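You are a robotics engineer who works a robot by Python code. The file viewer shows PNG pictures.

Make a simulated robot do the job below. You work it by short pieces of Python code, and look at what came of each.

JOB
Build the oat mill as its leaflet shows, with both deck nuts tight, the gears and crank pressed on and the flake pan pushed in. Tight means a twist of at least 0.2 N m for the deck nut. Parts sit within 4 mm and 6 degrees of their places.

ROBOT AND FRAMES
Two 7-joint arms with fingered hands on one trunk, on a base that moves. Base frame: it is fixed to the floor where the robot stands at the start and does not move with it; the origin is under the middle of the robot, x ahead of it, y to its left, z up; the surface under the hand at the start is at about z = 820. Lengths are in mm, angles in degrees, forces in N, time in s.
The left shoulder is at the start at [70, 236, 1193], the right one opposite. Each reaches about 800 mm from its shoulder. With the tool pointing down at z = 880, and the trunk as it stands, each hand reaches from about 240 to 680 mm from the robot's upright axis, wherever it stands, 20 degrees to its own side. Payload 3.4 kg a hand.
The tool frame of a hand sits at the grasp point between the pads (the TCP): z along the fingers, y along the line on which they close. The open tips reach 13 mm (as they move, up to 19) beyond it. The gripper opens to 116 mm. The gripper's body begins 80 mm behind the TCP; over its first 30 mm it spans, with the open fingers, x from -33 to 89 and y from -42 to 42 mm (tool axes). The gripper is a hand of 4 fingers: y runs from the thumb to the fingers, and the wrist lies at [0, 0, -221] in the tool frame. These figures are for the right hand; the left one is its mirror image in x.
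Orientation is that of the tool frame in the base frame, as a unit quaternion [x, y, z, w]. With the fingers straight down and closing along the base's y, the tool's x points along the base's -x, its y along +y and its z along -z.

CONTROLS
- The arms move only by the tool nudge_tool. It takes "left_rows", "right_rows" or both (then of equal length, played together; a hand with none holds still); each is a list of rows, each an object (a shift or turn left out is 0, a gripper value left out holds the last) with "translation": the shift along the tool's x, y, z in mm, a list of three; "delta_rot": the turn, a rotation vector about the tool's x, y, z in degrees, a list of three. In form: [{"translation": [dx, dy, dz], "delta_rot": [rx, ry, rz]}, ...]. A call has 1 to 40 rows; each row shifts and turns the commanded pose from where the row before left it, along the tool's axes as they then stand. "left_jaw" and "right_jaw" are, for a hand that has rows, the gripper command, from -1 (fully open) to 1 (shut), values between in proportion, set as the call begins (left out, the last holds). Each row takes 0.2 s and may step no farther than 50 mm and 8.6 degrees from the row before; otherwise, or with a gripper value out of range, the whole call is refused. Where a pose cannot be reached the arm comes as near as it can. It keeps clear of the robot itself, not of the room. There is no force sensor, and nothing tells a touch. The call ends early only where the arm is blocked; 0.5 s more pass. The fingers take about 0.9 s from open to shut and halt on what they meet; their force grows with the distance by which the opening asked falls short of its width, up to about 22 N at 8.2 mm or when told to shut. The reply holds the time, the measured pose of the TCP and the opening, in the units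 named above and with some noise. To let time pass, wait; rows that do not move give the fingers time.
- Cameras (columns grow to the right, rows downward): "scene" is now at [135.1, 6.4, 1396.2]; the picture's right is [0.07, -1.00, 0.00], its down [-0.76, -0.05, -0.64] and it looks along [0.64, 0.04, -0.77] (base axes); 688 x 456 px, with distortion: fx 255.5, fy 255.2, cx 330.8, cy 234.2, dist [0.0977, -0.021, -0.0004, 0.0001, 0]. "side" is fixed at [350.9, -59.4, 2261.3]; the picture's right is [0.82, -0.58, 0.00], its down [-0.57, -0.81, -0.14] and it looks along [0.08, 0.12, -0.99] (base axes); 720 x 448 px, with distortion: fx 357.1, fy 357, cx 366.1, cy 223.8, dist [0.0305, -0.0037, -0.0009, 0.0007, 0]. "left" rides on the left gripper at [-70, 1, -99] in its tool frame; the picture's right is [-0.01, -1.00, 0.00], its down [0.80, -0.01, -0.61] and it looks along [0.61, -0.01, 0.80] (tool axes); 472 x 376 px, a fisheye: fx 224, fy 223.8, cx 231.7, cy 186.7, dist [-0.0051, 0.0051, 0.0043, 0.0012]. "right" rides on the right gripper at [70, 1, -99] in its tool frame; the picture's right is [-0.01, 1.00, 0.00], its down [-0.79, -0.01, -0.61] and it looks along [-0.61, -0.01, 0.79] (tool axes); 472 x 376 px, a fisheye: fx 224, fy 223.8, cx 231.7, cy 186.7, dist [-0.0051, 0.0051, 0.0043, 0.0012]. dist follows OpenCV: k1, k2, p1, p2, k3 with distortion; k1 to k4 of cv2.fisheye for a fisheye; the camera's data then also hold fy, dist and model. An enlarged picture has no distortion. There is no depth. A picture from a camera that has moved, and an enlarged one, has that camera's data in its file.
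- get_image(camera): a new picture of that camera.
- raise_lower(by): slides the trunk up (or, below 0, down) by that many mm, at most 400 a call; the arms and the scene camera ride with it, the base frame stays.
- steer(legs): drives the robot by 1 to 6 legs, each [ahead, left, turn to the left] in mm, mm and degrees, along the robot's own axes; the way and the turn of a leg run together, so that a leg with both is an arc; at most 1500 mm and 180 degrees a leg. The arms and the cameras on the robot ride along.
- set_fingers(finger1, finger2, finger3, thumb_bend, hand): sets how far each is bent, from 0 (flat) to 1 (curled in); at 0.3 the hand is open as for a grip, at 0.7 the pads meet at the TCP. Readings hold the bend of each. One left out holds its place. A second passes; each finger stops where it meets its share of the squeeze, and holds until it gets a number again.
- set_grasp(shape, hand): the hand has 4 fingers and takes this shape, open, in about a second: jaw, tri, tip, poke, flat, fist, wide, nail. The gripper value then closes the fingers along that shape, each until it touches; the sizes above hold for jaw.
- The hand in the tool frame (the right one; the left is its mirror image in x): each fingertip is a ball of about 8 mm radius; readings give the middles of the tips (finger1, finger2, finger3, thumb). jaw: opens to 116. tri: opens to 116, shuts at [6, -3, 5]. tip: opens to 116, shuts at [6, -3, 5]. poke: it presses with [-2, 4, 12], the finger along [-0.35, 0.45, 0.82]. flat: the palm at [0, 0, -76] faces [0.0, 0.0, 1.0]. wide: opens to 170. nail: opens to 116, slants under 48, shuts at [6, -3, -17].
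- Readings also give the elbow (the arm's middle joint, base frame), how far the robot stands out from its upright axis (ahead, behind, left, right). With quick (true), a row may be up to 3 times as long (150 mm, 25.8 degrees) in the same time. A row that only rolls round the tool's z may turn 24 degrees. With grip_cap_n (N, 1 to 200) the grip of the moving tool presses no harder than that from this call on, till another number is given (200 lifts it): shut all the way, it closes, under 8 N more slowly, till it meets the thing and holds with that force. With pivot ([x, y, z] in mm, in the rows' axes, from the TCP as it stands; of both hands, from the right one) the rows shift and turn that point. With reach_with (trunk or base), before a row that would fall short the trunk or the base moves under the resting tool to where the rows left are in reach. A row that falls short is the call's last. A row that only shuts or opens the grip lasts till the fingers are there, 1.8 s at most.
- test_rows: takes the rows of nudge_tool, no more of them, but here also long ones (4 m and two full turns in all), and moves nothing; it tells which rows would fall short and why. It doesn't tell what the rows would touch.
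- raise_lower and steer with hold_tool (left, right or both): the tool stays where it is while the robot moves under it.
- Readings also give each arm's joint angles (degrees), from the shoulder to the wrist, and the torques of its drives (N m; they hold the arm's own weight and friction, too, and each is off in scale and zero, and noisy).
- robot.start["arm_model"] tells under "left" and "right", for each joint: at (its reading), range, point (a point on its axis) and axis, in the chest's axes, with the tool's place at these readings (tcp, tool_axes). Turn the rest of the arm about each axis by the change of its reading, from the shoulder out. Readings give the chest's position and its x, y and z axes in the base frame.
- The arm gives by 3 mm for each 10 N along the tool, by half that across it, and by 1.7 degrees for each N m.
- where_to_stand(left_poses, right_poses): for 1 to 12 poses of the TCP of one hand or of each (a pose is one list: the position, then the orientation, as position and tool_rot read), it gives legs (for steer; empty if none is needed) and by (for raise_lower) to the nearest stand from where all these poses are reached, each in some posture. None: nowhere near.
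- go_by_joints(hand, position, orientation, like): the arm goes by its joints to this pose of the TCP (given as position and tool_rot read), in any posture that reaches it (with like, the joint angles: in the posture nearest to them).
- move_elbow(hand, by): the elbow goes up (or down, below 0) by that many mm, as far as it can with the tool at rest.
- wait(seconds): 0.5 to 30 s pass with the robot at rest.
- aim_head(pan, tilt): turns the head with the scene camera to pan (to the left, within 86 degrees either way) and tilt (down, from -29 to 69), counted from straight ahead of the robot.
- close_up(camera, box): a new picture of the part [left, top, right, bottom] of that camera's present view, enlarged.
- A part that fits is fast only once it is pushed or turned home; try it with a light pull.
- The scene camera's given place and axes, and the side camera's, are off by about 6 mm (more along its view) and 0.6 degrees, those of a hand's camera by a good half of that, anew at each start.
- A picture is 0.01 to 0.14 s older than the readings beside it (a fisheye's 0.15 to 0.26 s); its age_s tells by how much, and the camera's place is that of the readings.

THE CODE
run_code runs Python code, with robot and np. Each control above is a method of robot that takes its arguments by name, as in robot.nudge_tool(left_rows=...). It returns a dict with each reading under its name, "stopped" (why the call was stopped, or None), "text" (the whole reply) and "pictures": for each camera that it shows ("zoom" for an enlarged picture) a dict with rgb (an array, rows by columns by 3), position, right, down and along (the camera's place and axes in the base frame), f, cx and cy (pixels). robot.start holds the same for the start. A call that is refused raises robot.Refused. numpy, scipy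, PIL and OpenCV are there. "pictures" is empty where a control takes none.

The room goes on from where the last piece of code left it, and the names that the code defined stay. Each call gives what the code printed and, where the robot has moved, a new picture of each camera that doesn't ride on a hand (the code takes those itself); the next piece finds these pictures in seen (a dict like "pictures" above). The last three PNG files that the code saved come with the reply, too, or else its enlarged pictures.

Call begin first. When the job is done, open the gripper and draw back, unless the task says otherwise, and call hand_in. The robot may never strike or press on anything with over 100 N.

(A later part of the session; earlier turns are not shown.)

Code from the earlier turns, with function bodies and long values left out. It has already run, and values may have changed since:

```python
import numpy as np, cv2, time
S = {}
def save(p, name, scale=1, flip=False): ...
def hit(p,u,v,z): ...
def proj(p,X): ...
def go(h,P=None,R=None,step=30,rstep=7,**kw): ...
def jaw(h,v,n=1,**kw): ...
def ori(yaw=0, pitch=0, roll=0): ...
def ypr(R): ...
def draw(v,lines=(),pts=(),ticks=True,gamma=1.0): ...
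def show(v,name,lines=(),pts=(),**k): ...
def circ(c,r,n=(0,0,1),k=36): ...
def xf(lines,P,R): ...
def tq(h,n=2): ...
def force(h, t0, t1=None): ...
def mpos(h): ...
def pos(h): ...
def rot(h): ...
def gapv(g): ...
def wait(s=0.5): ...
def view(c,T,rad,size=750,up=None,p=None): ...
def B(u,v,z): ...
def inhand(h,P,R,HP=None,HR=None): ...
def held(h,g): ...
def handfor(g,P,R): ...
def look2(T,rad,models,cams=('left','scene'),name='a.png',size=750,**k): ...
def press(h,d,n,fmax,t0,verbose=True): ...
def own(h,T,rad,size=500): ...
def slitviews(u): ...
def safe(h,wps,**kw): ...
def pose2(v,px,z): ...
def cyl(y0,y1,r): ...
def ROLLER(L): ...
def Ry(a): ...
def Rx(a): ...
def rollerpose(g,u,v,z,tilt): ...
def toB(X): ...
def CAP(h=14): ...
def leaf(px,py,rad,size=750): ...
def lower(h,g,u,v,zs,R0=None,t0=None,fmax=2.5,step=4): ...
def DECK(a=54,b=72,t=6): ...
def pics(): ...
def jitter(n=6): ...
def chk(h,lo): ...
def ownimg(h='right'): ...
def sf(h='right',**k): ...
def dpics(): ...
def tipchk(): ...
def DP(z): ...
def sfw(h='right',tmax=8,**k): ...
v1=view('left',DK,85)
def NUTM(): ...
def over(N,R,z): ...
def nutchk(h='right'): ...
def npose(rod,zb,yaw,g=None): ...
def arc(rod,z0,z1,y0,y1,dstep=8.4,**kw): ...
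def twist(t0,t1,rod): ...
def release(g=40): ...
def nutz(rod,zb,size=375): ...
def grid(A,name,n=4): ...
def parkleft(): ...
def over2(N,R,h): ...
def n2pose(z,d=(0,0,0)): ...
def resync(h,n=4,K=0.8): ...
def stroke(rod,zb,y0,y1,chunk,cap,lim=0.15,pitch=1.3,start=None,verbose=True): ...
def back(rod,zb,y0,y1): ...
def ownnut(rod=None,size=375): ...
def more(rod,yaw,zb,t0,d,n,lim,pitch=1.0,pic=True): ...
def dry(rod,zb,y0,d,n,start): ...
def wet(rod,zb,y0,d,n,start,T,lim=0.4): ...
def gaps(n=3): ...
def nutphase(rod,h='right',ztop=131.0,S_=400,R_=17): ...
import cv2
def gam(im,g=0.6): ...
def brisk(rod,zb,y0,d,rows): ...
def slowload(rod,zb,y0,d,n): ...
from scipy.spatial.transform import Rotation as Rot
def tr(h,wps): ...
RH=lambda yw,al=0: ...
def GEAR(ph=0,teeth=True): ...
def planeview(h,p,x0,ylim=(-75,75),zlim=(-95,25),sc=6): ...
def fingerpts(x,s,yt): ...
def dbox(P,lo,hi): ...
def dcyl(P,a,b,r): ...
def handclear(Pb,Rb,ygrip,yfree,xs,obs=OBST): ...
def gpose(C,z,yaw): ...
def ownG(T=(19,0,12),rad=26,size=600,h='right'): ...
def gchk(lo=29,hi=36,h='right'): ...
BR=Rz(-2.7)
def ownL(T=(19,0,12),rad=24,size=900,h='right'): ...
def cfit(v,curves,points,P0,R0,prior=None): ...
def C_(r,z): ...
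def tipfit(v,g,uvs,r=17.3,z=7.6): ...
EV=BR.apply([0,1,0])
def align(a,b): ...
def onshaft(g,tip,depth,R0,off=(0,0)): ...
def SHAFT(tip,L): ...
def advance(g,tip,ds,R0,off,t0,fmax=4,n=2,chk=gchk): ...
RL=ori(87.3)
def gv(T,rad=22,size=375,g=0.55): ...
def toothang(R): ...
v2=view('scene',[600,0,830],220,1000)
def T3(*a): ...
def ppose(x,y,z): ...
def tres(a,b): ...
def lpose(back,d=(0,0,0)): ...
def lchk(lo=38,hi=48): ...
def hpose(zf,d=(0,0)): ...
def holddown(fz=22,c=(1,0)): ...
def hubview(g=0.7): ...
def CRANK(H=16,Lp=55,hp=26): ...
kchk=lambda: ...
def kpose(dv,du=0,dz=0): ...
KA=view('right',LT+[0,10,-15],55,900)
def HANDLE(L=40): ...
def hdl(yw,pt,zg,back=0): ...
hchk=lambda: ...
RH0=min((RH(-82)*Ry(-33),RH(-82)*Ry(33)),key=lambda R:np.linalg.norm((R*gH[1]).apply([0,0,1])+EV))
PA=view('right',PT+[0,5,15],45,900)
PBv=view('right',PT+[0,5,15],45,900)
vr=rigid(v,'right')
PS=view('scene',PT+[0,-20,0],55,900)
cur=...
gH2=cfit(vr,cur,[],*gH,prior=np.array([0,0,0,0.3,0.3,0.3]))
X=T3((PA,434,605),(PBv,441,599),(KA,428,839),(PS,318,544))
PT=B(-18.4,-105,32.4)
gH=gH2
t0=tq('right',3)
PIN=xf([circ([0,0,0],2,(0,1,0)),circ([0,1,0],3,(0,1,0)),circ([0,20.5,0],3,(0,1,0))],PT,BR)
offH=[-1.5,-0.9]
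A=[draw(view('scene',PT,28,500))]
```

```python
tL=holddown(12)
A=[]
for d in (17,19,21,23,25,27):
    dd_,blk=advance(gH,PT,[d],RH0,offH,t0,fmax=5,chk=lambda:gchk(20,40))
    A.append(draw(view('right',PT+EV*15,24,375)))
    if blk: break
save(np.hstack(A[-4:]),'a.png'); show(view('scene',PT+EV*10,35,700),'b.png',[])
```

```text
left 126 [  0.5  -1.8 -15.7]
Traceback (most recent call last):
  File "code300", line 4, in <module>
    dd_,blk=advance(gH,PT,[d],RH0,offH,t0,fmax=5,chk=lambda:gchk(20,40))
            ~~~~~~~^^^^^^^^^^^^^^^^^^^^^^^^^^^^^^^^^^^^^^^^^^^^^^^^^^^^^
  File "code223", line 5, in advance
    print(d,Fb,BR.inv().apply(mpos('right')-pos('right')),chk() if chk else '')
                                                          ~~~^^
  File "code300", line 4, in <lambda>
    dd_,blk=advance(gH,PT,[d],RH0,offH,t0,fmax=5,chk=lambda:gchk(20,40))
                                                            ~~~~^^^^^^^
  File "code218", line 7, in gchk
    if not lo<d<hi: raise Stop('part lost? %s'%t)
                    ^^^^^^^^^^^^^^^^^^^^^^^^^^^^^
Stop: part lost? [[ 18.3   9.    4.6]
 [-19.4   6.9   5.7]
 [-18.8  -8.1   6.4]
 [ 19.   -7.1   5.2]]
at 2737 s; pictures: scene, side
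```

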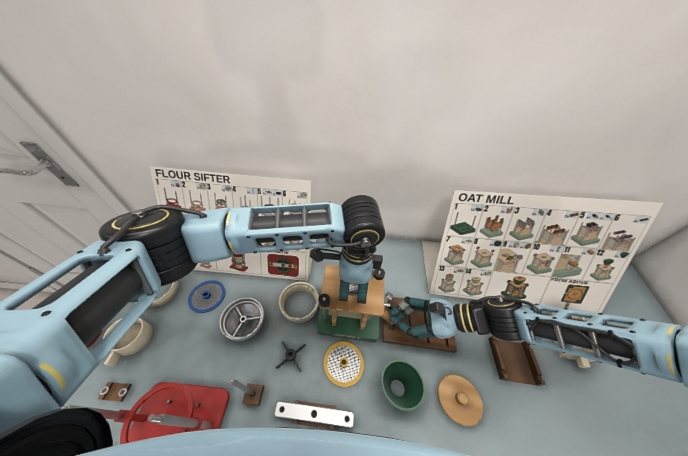

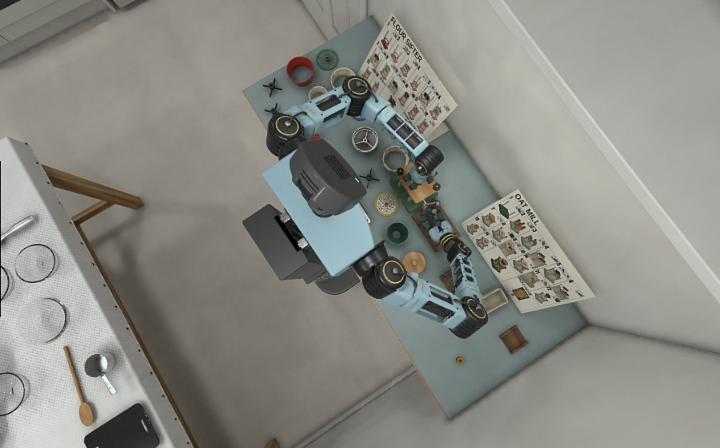

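```python
import inspect
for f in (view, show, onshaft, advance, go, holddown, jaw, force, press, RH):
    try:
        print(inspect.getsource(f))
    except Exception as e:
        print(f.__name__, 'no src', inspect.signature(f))
print('PT',PT, 'gap', gapv('right') if True else None)
print(toB(pos('right')), ypr(rot('right')) if True else None)
v1=view('scene',PT,90,700); v2=view('right',PT,70,700)
show([v1,v2],'a.png')
```

```text
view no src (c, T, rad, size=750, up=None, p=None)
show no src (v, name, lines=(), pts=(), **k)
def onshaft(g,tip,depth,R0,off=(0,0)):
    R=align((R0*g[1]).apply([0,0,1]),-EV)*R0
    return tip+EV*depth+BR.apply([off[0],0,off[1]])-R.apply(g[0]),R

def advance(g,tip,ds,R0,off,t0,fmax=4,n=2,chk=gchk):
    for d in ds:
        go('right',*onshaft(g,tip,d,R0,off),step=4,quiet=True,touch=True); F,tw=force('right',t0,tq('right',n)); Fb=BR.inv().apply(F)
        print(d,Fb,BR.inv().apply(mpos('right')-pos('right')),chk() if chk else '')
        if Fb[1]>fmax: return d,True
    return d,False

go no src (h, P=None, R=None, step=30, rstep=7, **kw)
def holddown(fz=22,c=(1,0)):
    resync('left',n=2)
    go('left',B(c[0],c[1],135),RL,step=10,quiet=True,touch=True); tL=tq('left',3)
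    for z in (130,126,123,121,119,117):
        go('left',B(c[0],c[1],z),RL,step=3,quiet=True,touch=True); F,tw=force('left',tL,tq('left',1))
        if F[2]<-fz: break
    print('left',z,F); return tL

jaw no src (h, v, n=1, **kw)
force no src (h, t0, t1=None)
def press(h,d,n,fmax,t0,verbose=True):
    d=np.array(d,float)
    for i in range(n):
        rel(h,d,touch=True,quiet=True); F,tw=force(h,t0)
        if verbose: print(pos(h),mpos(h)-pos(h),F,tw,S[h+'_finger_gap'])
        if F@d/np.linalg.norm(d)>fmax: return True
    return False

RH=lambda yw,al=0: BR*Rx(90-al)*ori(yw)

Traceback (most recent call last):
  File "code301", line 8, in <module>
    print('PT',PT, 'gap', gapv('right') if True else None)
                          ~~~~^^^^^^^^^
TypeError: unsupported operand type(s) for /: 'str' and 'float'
at 2737 s; pictures: none, as the robot has not moved
```

```python
print('PT',PT, S['right_finger_gap'], S['left_finger_gap'])
print(toB(pos('right')), toB(mpos('right')))
v1=view('scene',PT,90,700); v2=view('right',PT,70,700)
show([v1,v2],'a.png')
print([k for k in S.keys()])
```

```text
PT [689.    6.  882.4] 0.1 40.0
[ -17.7 -122.    18.6] [ -18.1 -121.9   19.4]
['stopped', 'clock', 'left_position', 'left_tool_rot', 'left_finger_gap', 'left_shape', 'left_bend', 'left_fingertips', 'left_joint angles', 'left_joint torques', 'left_elbow', 'right_position', 'right_tool_rot', 'right_finger_gap', 'right_shape', 'right_bend', 'right_fingertips', 'right_joint angles', 'right_joint torques', 'right_elbow', 'trunk travel left (down, up)', 'robot x, y, heading', 'stands out', 'chest position', 'chest axes', 'head pan, tilt', 'arm_model', "right joints allow a turn about the tool's z of", "left joints allow a turn about the tool's z of", 'right hand out of reach, approached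 as far as the arm can', 'stopped in leg 1']
at 2737 s; pictures: a.png
```

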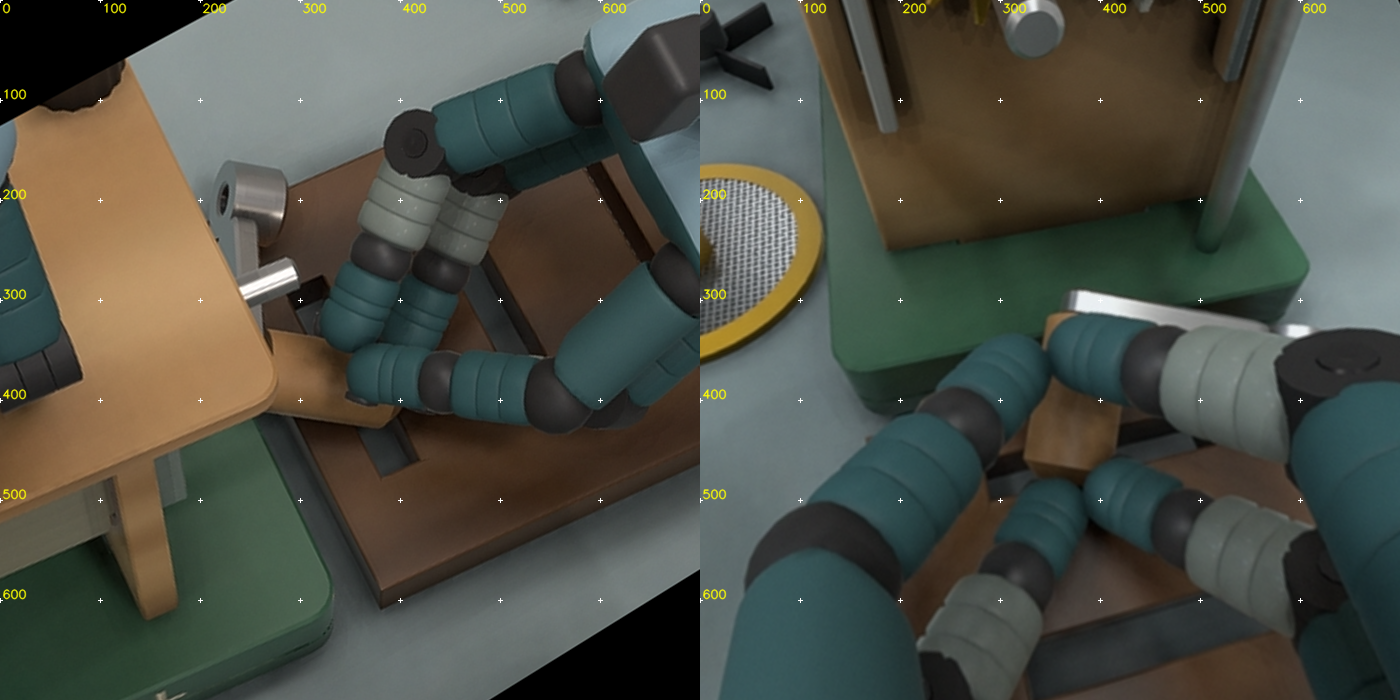

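```python
v1=view('scene',B(0,-80,50),150,750); v2=view('right',B(0,-70,50),110,750)
show([v1,v2],'a.png')
v3=view('side',B(0,-80,50),130,750); 
p=robot.get_image(camera='right')['pictures']['right']
from PIL import Image
Image.fromarray(p['rgb']).resize((944,752)).save('b.png')
show([v3],'c.png')
```

```text
at 2737 s; pictures: a.png, b.png, c.png
```

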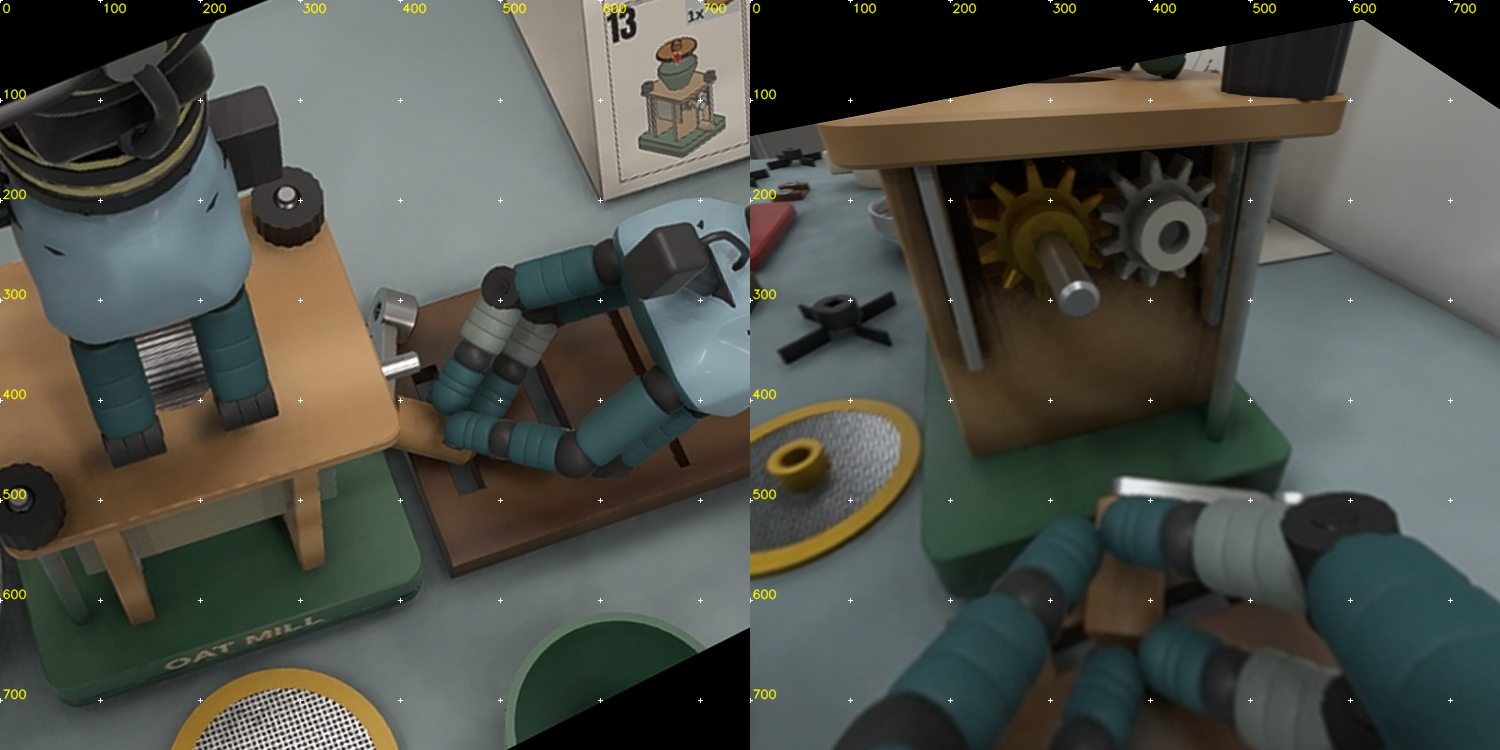

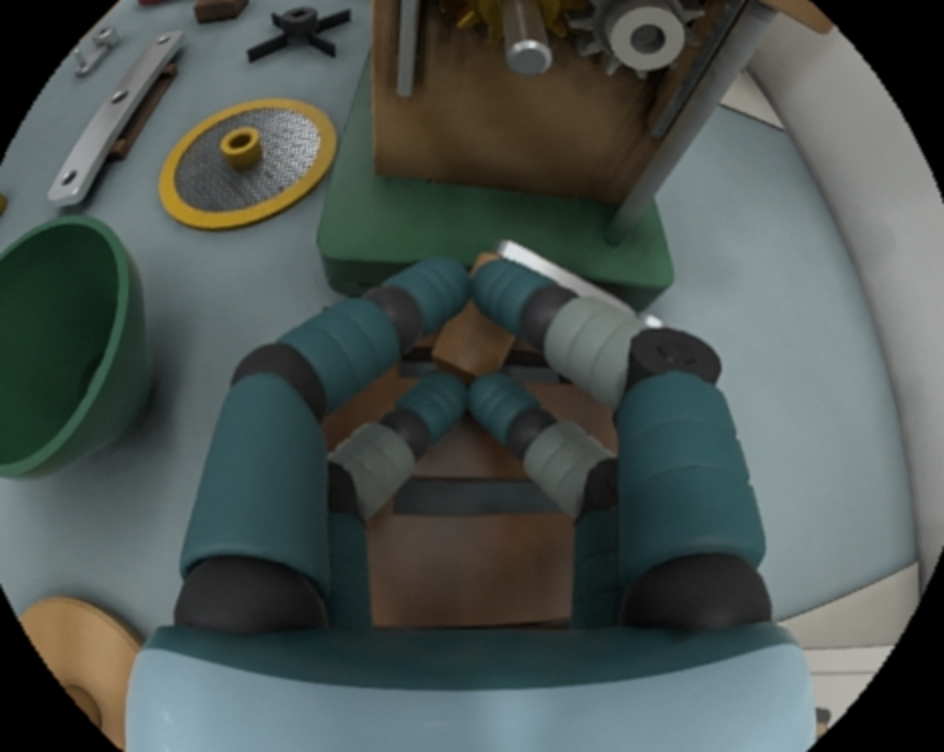

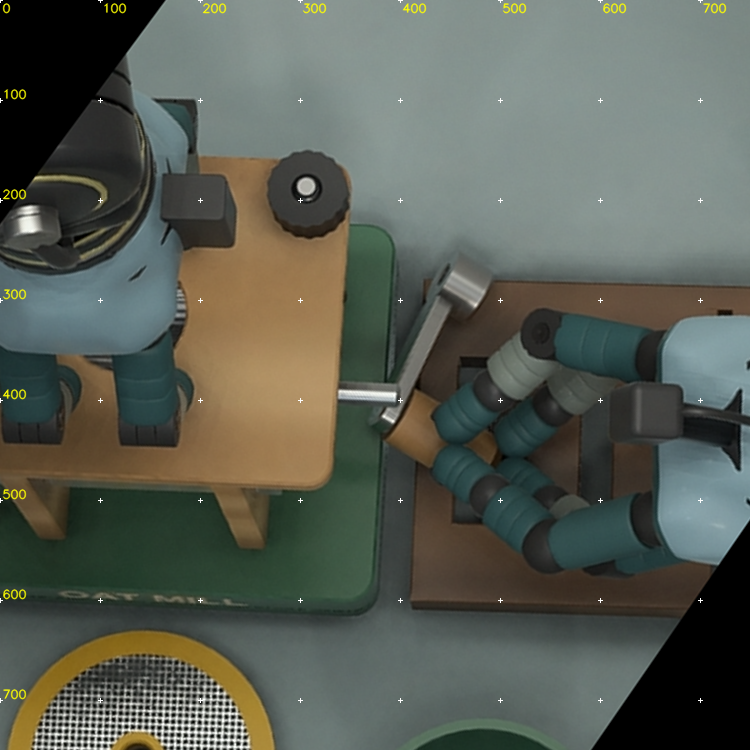

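```python
print(pos('right'), ypr(rot('right')))
P=pos('right'); R=rot('right')
go('right',P-R.apply([0,0,15])+np.array([0,0,8]),R,step=6,quiet=True)
v2=view('right',B(0,-95,0),90,750)
go('right',P-R.apply([0,0,45])+np.array([0,0,40]),R,step=12,quiet=True)
v3=view('right',B(0,-95,0),90,750)
show([v2,v3],'a.png')
v1=view('scene',B(0,-100,0),70,750); v4=view('side',B(0,-100,0),70,750)
show([v1,v4],'b.png')
```

```text
[688.9 -11.  868.6] [-80.   56.   14.4]
at 2740 s; pictures: scene, side, a.png, b.png
```

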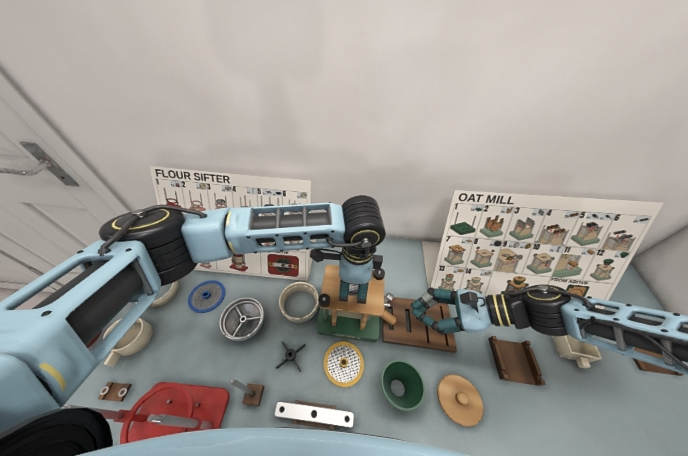

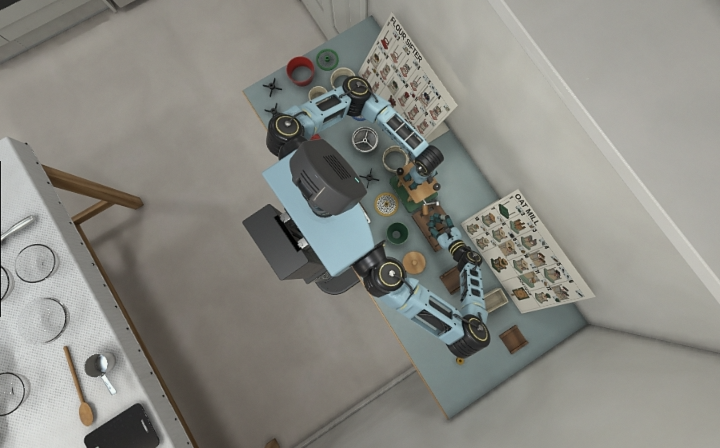

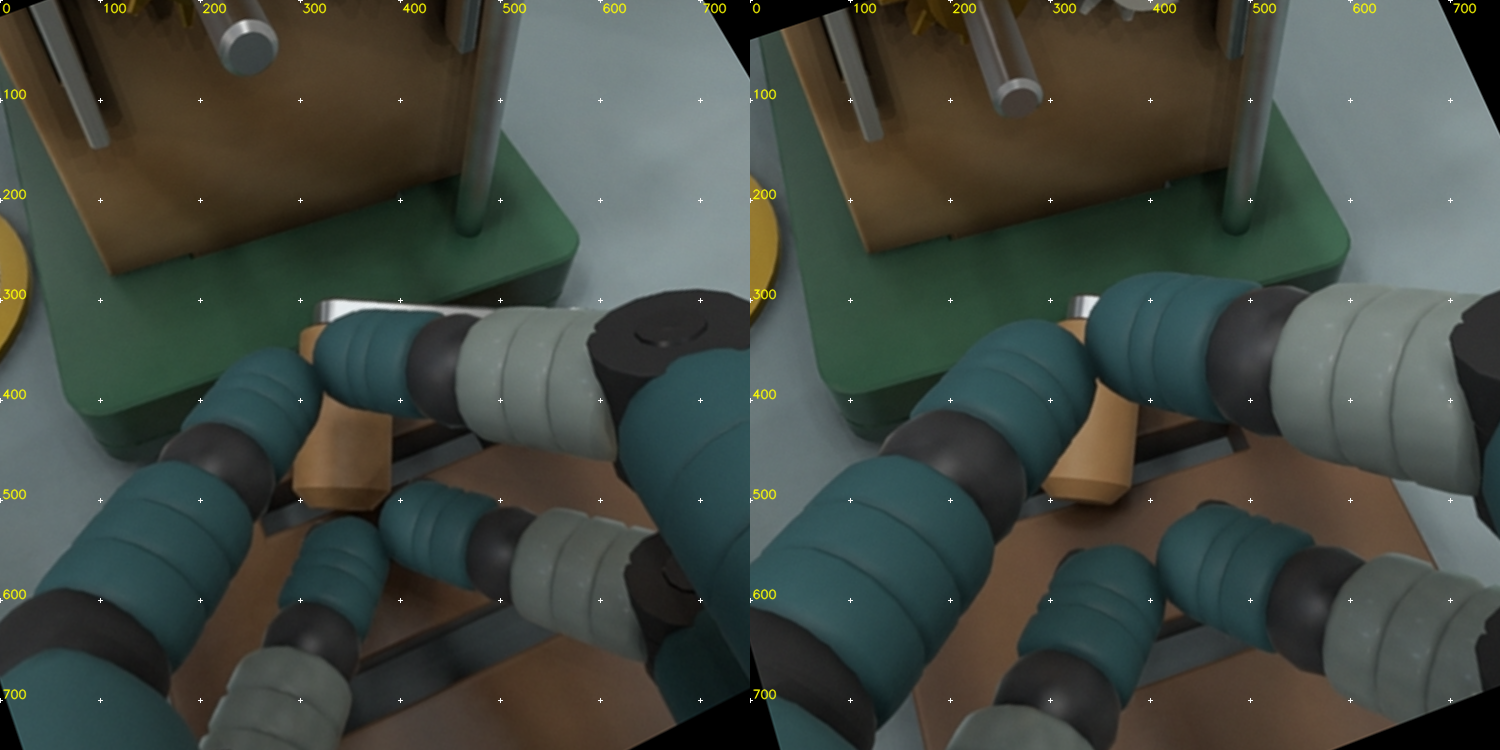

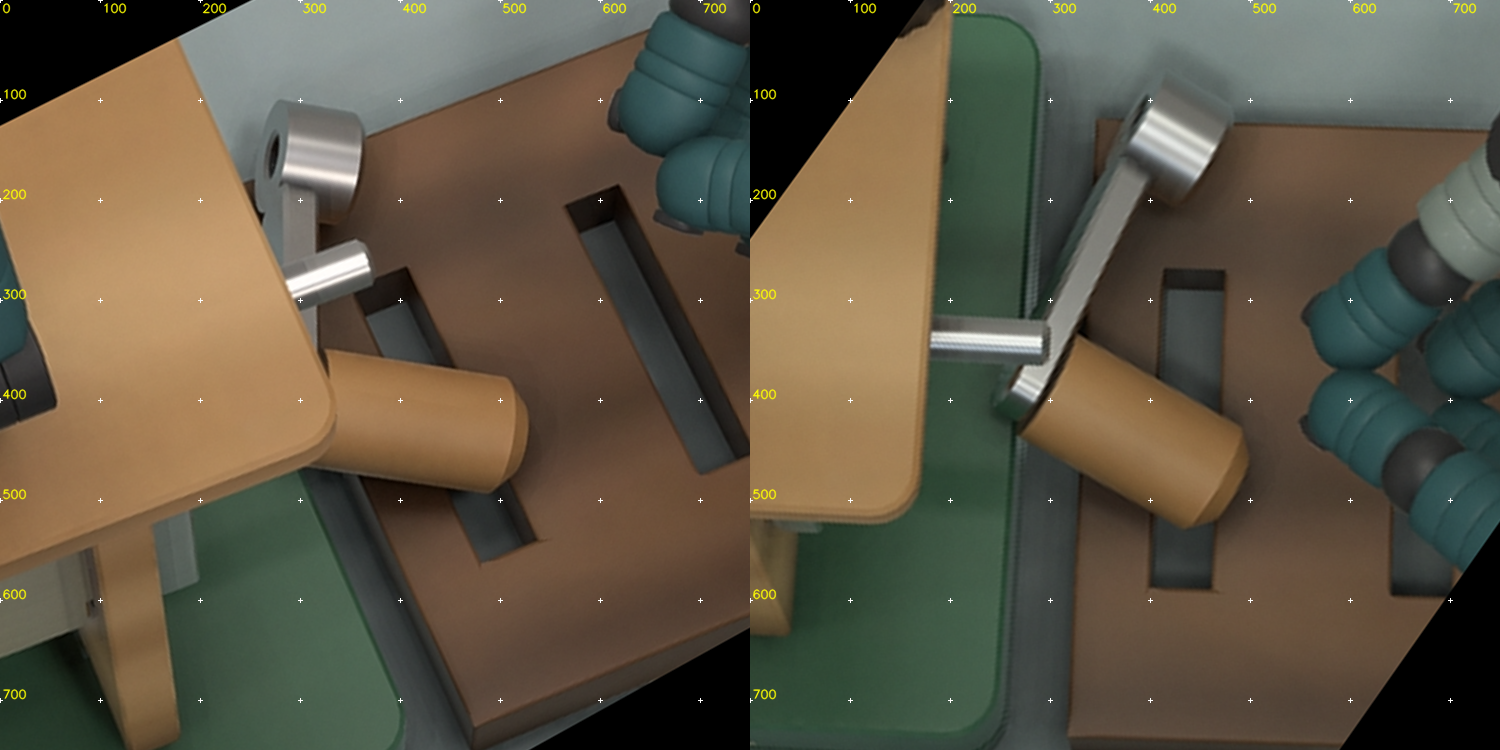

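```python
go('left',B(1,0,190),RL,step=15,quiet=True)
safe('left',[([700,200,1120],ori(88,10)),([660,290,1190],ori(89,15))])
jaw('right',gapv(70),grip_cap_n=8)
import inspect
for nm in ['CRANK','HANDLE','SHAFT','gH','offH','PT']:
    o=globals()[nm]
    if isinstance(o,list):
        print(nm,len(o))
        for c in o:
            c=np.array(c); print('  ',c.shape,c.min(0),c.max(0))
    else: print(nm,o)
```

```text
left p=[ 660.   290.3 1189.6] meas-p=[ 0.   0.1 -0.1] ypr=[88.8 15.1  0.1] dR=[-0.1  0.  -0.1] gap=38.6 j=[72, 60, -52, 132, -76, 98, 71] elbow=[539, 604, 1283]
right p=[684.3 -48.4 933. ] meas-p=[-0.3  0.2  1.2] ypr=[-80.   56.   14.4] dR=[ 0.1  0.1 -0.2] gap=69.6 j=[71, 74, -119, 104, -18, 34, 140] elbow=[480, -355, 1270]
CRANK <function CRANK at 0x7f62d399d4e0>
HANDLE <function HANDLE at 0x7f62d37b2b60>
SHAFT <function SHAFT at 0x7f62d399c400>
gH (array([29.5,  0.1, 21.3]), Rotation.from_matrix(array([[-0.6,  0.6, -0.5],
                            [ 0.7,  0.7, -0. ],
                            [ 0.4, -0.4, -0.8]])))
offH 2
   () -1.5 -1.5
   () -0.9 -0.9
PT [689.    6.  882.4]
at 2746 s; pictures: scene, side
```

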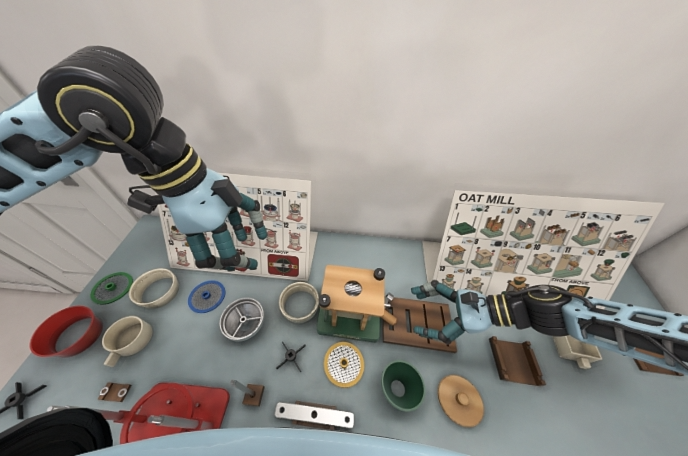

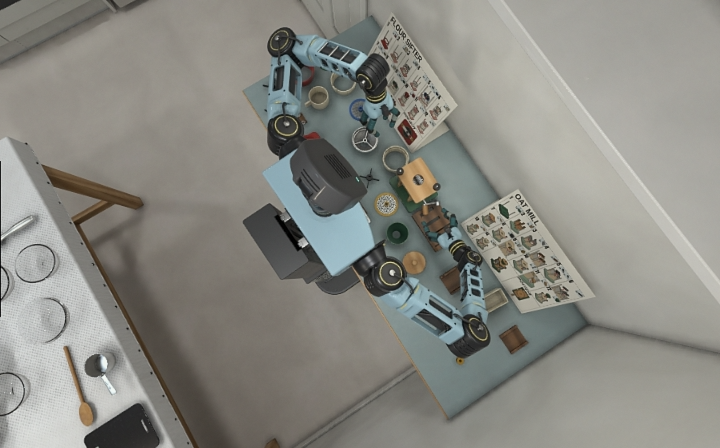

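```python
TC=B(0,-100,0)
vr=view('right',TC,55,750); vs=view('scene',TC,55,750); vt=view('side',TC,55,750)
show([vr,vs],'a.png'); 
z=robot.close_up(camera='scene',box=[430,185,670,310])
Image.fromarray(z['pictures']['zoom']['rgb']).save('b.png'); print(z['pictures']['zoom']['rgb'].shape)
import os; print(sorted(f for f in os.listdir('.') if f.endswith('png')))
```

```text
(452, 688, 3)
['a.png', 'b.png', 'c.png']
at 2746 s; pictures: a.png, b.png
```

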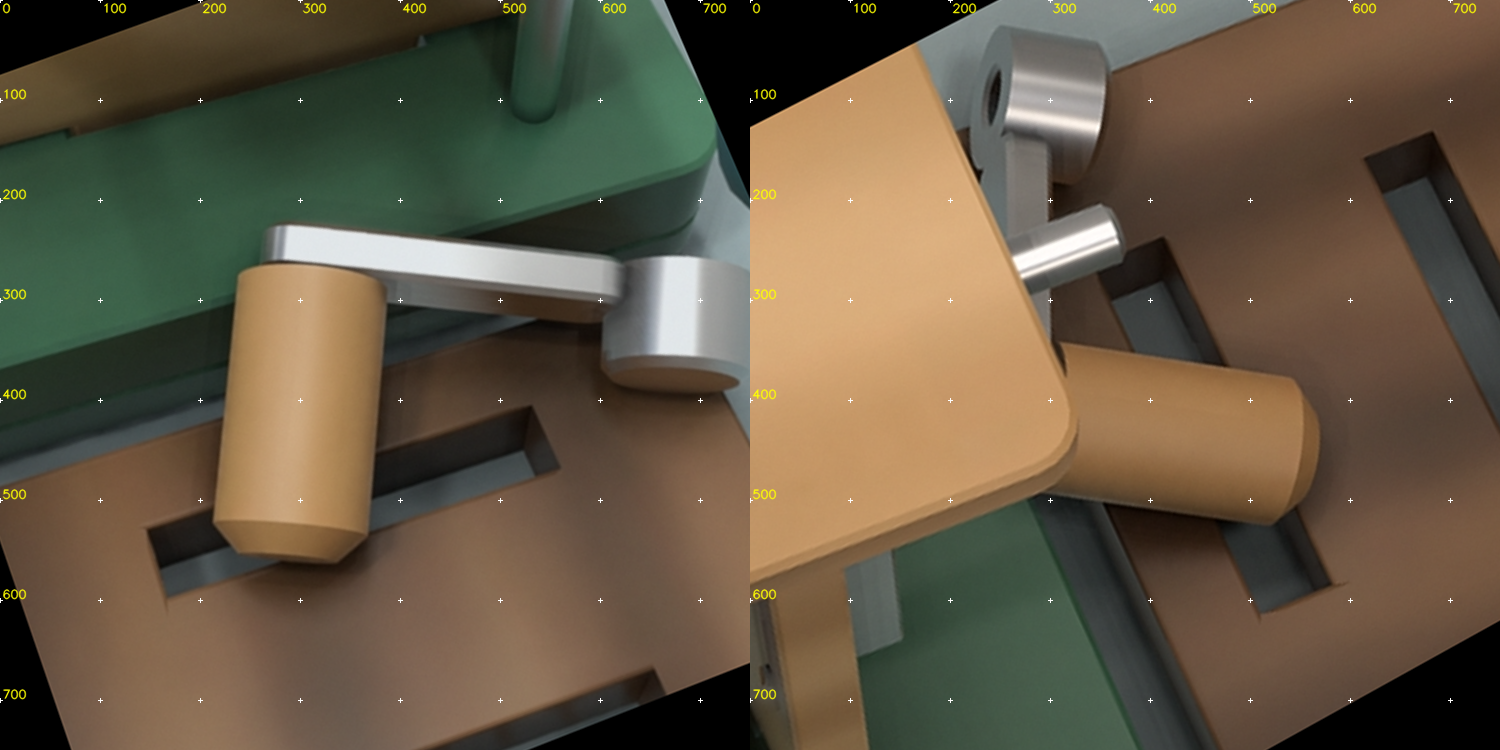

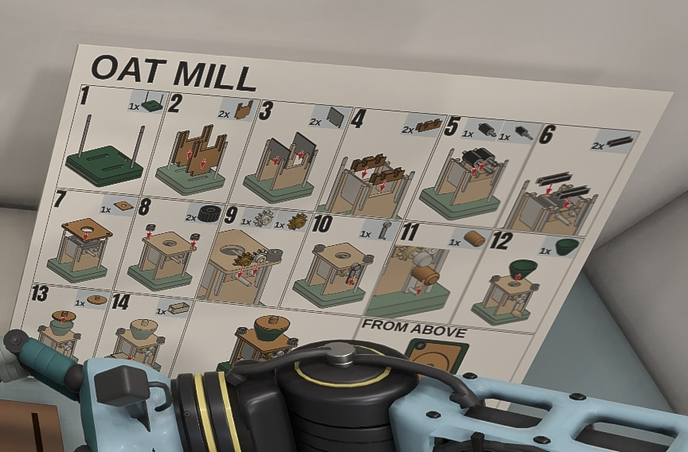

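```python
def CH():
    return CRANK()[:5]+xf(HANDLE(),np.array([55,0,6.3]),Rot.identity())
def cz(r,z,x=0): return circ([x,0,z],r,(0,0,1),120)
def mkR(xd,zd):
    z=np.array(zd,float); z/=np.linalg.norm(z); x=np.array(xd,float); x-=z*(x@z); x/=np.linalg.norm(x); return Rot.from_matrix(np.array([x,np.cross(z,x),z]).T)
dr=lambda a:np.array([np.cos(np.radians(a)),np.sin(np.radians(a)),0])
R0=mkR(dr(152)+[0,0,.15],dr(242)); P0=np.array([742,15,848.])
print(R0.apply([0,1,0]))
sg=1 if R0.apply([0,1,0])[2]>0 else -1
cur=[(cz(11,6.3,55),[(238,272),(260,265),(300,264),(350,270),(385,287)],vr),
(cz(11,42.3,55),[(215,521),(250,520),(300,522),(340,526),(367,534)],vr),
(cz(7,46.3,55),[(238,553),(280,562),(320,563),(339,561)],vr),
(cz(11.1,14.8),[(603,366),(640,357),(690,354),(740,361)],vr),
(cz(11.1,0),[(625,262),(680,256),(740,263)],vr),
(np.array([[0,8*sg,0],[70,8*sg,0.]]),[(290,225),(450,240),(610,257)],vr),
(np.array([[0,8*sg,6],[70,8*sg,6.]]),[(290,261),(450,281),(610,299)],vr),
(cz(11,42.3,55),[(545,378),(555,420),(548,480),(525,523)],vs),
(cz(11.1,0),[(255,26),(262,70),(255,125),(235,45),(222,110),(225,160)],vs),
(cz(11.1,14.8),[(352,41),(357,90),(345,140),(325,180)],vs)]
PC,RC=cfit(vr,cur,[(np.array([0,0,0.]),(243,95),vs)],P0,R0)
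print(PC,RC.as_matrix().round(3)); print('hub',PC+RC.apply([0,0,8]),'pin',PC+RC.apply([55,0,3]),'hend',PC+RC.apply([55,0,42]))
L=xf(CH(),PC,RC)
show([draw(vr,L),draw(vs,L)],'a.png') if False else None
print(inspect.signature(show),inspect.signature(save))
try:
    show([vr,vs],'a.png',[L])
except Exception as e: print(e)
show([vt],'b.png',[L])
```

```text
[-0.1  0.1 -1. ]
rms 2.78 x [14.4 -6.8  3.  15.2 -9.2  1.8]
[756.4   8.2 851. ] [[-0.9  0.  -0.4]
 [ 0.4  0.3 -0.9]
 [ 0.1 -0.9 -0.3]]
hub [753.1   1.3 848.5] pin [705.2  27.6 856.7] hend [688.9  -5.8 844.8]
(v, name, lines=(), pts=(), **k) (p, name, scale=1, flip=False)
at 2746 s; pictures: a.png, b.png
```

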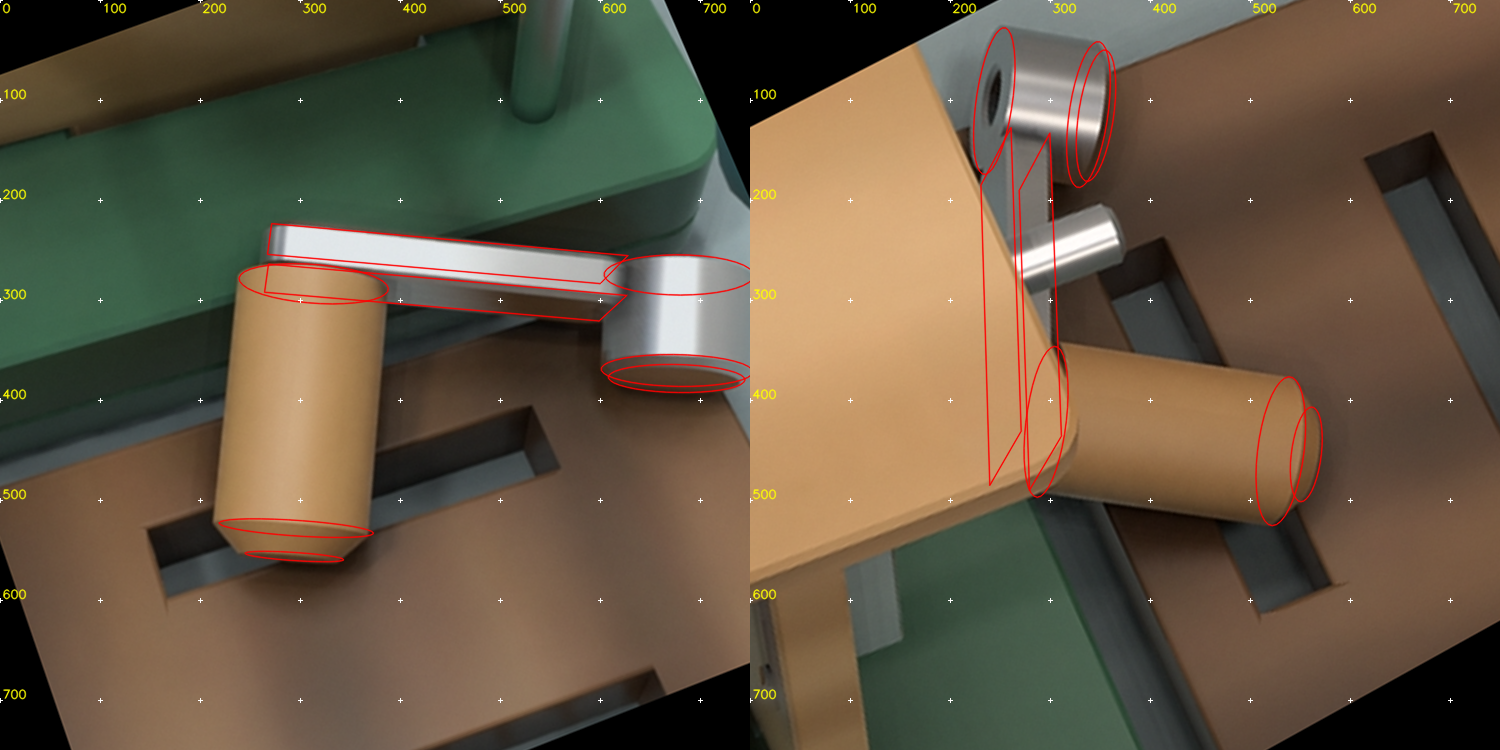

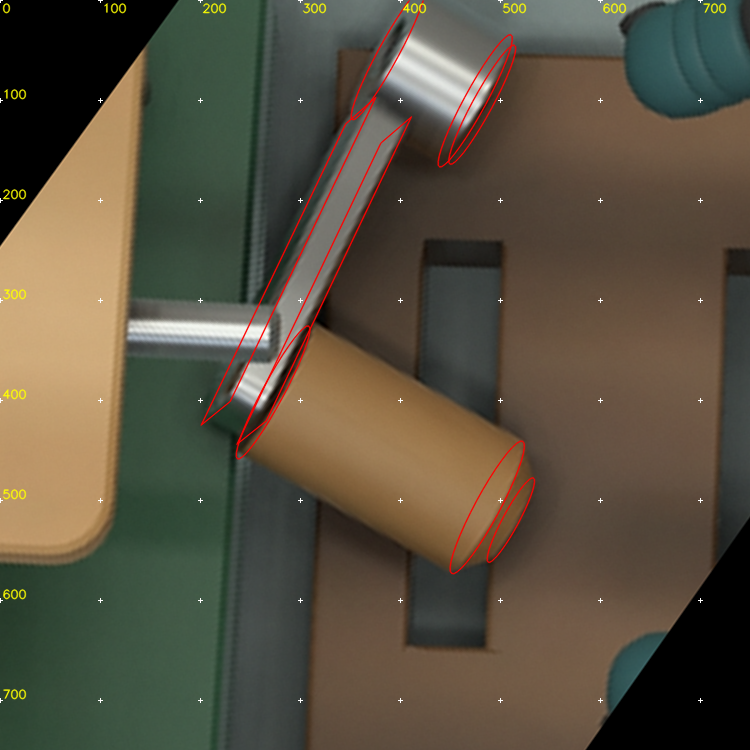

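```python
def HR(az,al):
    z=dr(az)*np.cos(np.radians(al))+np.array([0,0,-np.sin(np.radians(al))])
    x=dr(az)*np.sin(np.radians(al))+np.array([0,0,np.cos(np.radians(al))])
    return mkR(x,z)
def HP(Q,az,al,t=(-19,0,5)):
    R=HR(az,al); return np.array(Q,float)-R.apply(t),R
Q=PC+RC.apply([55,0,27]); azC=np.degrees(np.arctan2(*(-RC.apply([0,0,1]))[[1,0]])); print(Q,azC)
P1,R1=HP(Q,azC,24); pre=P1-R1.apply([0,0,45])+[0,0,5]
print(P1,pre)
print(tr('right',[(pre+[0,0,25],R1),(pre,R1),(P1,R1)]))
for azf in (135,160,180,210,230):
    w=[(pre+[0,0,25],R1),(pre,R1),(P1,R1),HP([690,-70,865],azC,42),HP([690,-80,870],(azC+azf)/2,80),HP([690,-80,866],azf,115)]
    print(azf,tr('right',w))
for yw in (0,-20,-45,20,45):
    print(yw,RH(yw).as_matrix().round(2)[:,0])
for yw in (0,-20,-45,-90):
    R=RH(yw); 
    print(yw,tr('right',[(B(-18.4,-160,82.4)-R.apply([27.5,0,0]),R),(B(-18.4,-88,82.4)-R.apply([27.5,0,0]),R)]))
```

```text
[695.2   7.1 849.4] 64.01724889829137
[696.5   9.9 868.8] [678.5 -27.  892.1]
every row is in reach
135 right hand would fall short: row 6, 7, 8, 9, 10 (row 6: joint 3, 7 at its end (1 is at the shoulder); short by 1.0 mm and 5.0 degrees; another posture of the arm reaches the last pose; with reach_with the robot looks for a place from which the rows are in reach)
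160 right hand would fall short: row 6, 7, 8, 9, 10, 11 (row 6: joint 3, 7 at its end (1 is at the shoulder); short by 2.0 mm and 4.0 degrees; another posture of the arm reaches the last pose; with reach_with the robot looks for a place from which the rows are in reach)
180 right hand would fall short: row 7, 8, 9, 10, 11 (row 7: joint 3, 7 at its end (1 is at the shoulder); short by 6.0 mm and 24.0 degrees; another posture of the arm reaches the last pose; with reach_with the robot looks for a place from which the rows are in reach)
210 right hand would fall short: row 7, 8, 9, 10, 11 (row 7: joint 3, 7 at its end (1 is at the shoulder); short by 3.0 mm and 7.0 degrees; another posture of the arm reaches the last pose; with reach_with the robot looks for a place from which the rows are in reach)
230 right hand would fall short: row 8, 9, 10 (row 8: joint 3, 7 at its end (1 is at the shoulder); short by 4.0 mm and 11.0 degrees; another posture of the arm reaches the last pose; with reach_with the robot looks for a place from which the rows are in reach)
0 [-1.   0.1 -0. ]
-20 [-0.9  0.   0.3]
-45 [-0.7  0.   0.7]
20 [-0.9  0.  -0.3]
45 [-0.7  0.  -0.7]
0 every row is in reach
-20 every row is in reach
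-45 every row is in reach
-90 every row is in reach
at 2746 s; pictures: scene, side
```

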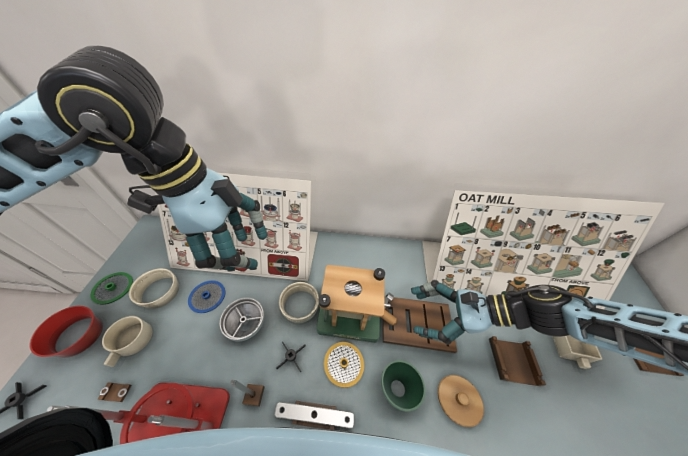

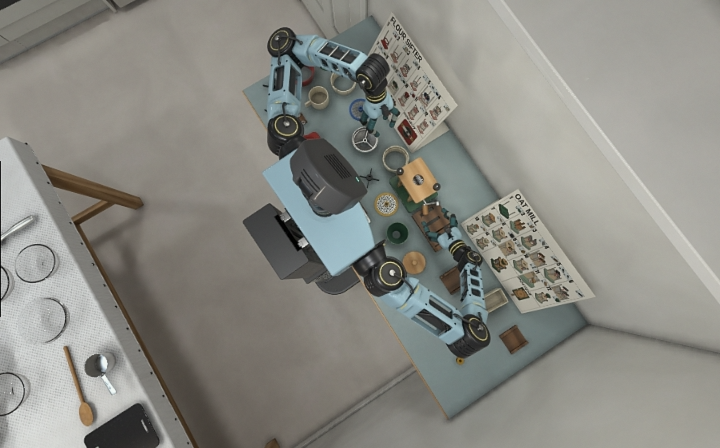

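```python
w=[(B(0,-190,110),RH(-45)),([680,-160,990],BR*Rx(60)*ori(-10)),([660,-260,1020],ori(15,0))]
def topmap(c,x0,x1,y0,y1,z,s=4):
    v=view(c,[(x0+x1)/2,(y0+y1)/2,z],max(x1-x0,y1-y0)*.75,1000)
    X,Y=np.meshgrid(np.arange(x1,x0,-1/s),np.arange(y1,y0,-1/s),indexing='ij')
    uv=np.array(proj(v,np.c_[X.ravel(),Y.ravel(),np.full(X.size,z)])).reshape(X.shape+(2,)).astype(np.float32)
    im=cv2.remap(v['rgb'],uv[...,0],uv[...,1],cv2.INTER_LINEAR).copy()
    for x in range(int(x0//20+1)*20,int(x1),20):
        r=int((x1-x)*s); cv2.line(im,(0,r),(8,r),(255,255,0),1); cv2.putText(im,str(x),(10,r+4),0,.4,(255,255,0),1)
        for y in range(int(y0//20+1)*20,int(y1),20): cv2.circle(im,(int((y1-y)*s),r),1,(255,255,255),-1)
    for y in range(int(y0//20+1)*20,int(y1),20):
        c_=int((y1-y)*s); cv2.line(im,(c_,0),(c_,8),(255,255,0),1); cv2.putText(im,str(y),(c_-10,20),0,.4,(255,255,0),1)
    return im
import cv2
Image.fromarray(topmap('scene',600,800,-200,60,837)).save('a.png')
Image.fromarray(topmap('side',600,800,-200,60,837)).save('b.png')
```

```text
at 2746 s; pictures: a.png, b.png
```

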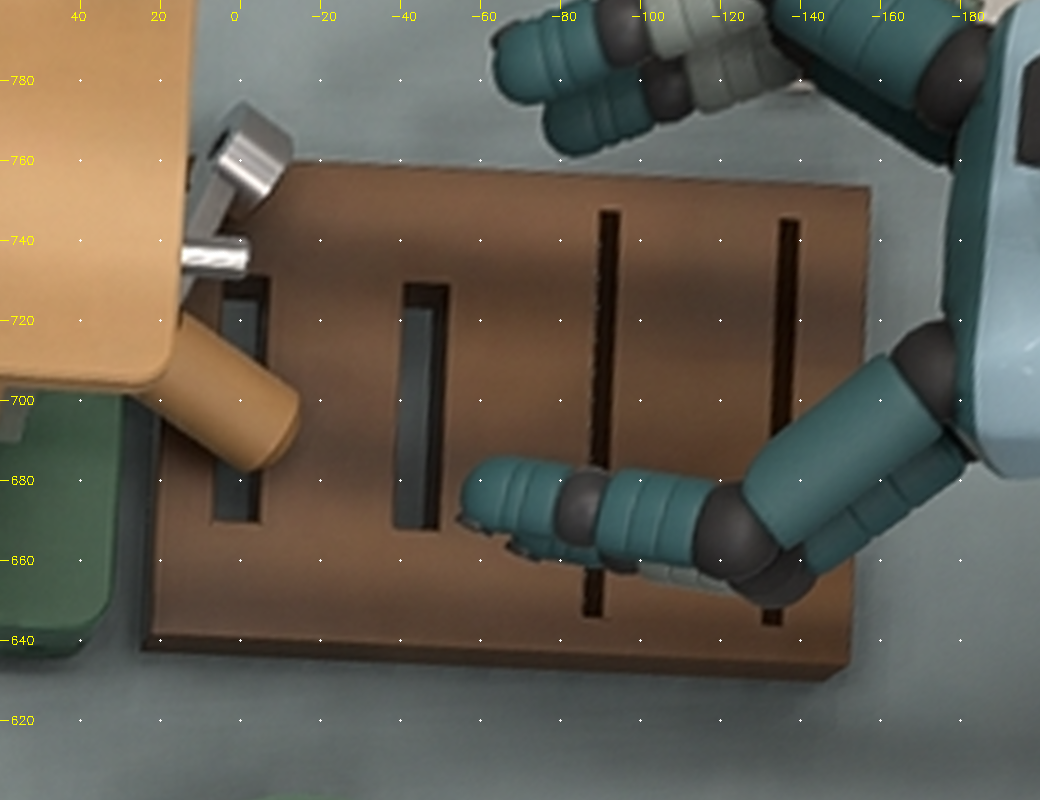

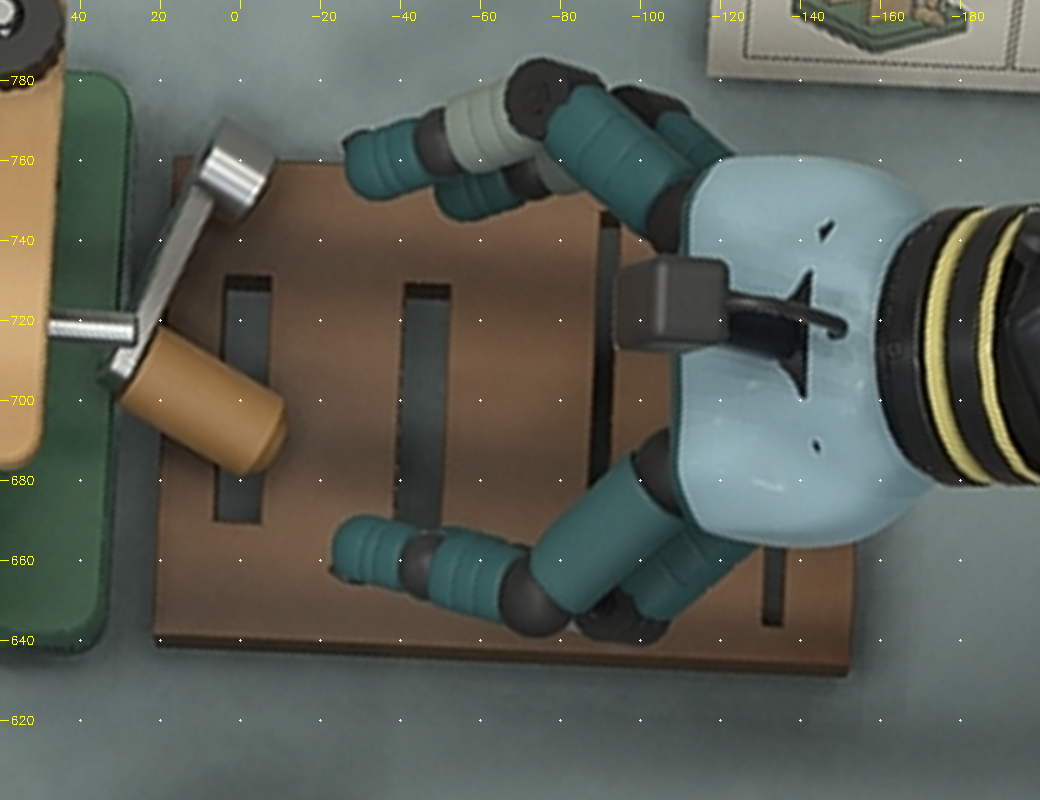

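```python
jaw('right',gapv(38),grip_cap_n=10,quiet=True)
safe('right',[(pre+[0,0,20],R1),(pre,R1)],step=20,quiet=True)
resync('right')
go('right',P1-R1.apply([0,0,20]),R1,step=10,quiet=True)
va=view('right',Q,50,750); vb=view('side',Q,60,750)
def balls(P,R,gap):
    return [circ(P+R.apply([-19,s*(gap/2+8),5]),8,R.apply([1,0,0])) for s in(1,-1)]
L=xf(CH(),PC,RC)
show([va,vb],'a.png',[L,balls(P1,R1,38)])
```

```text
at 2752 s; pictures: scene, side, a.png
```

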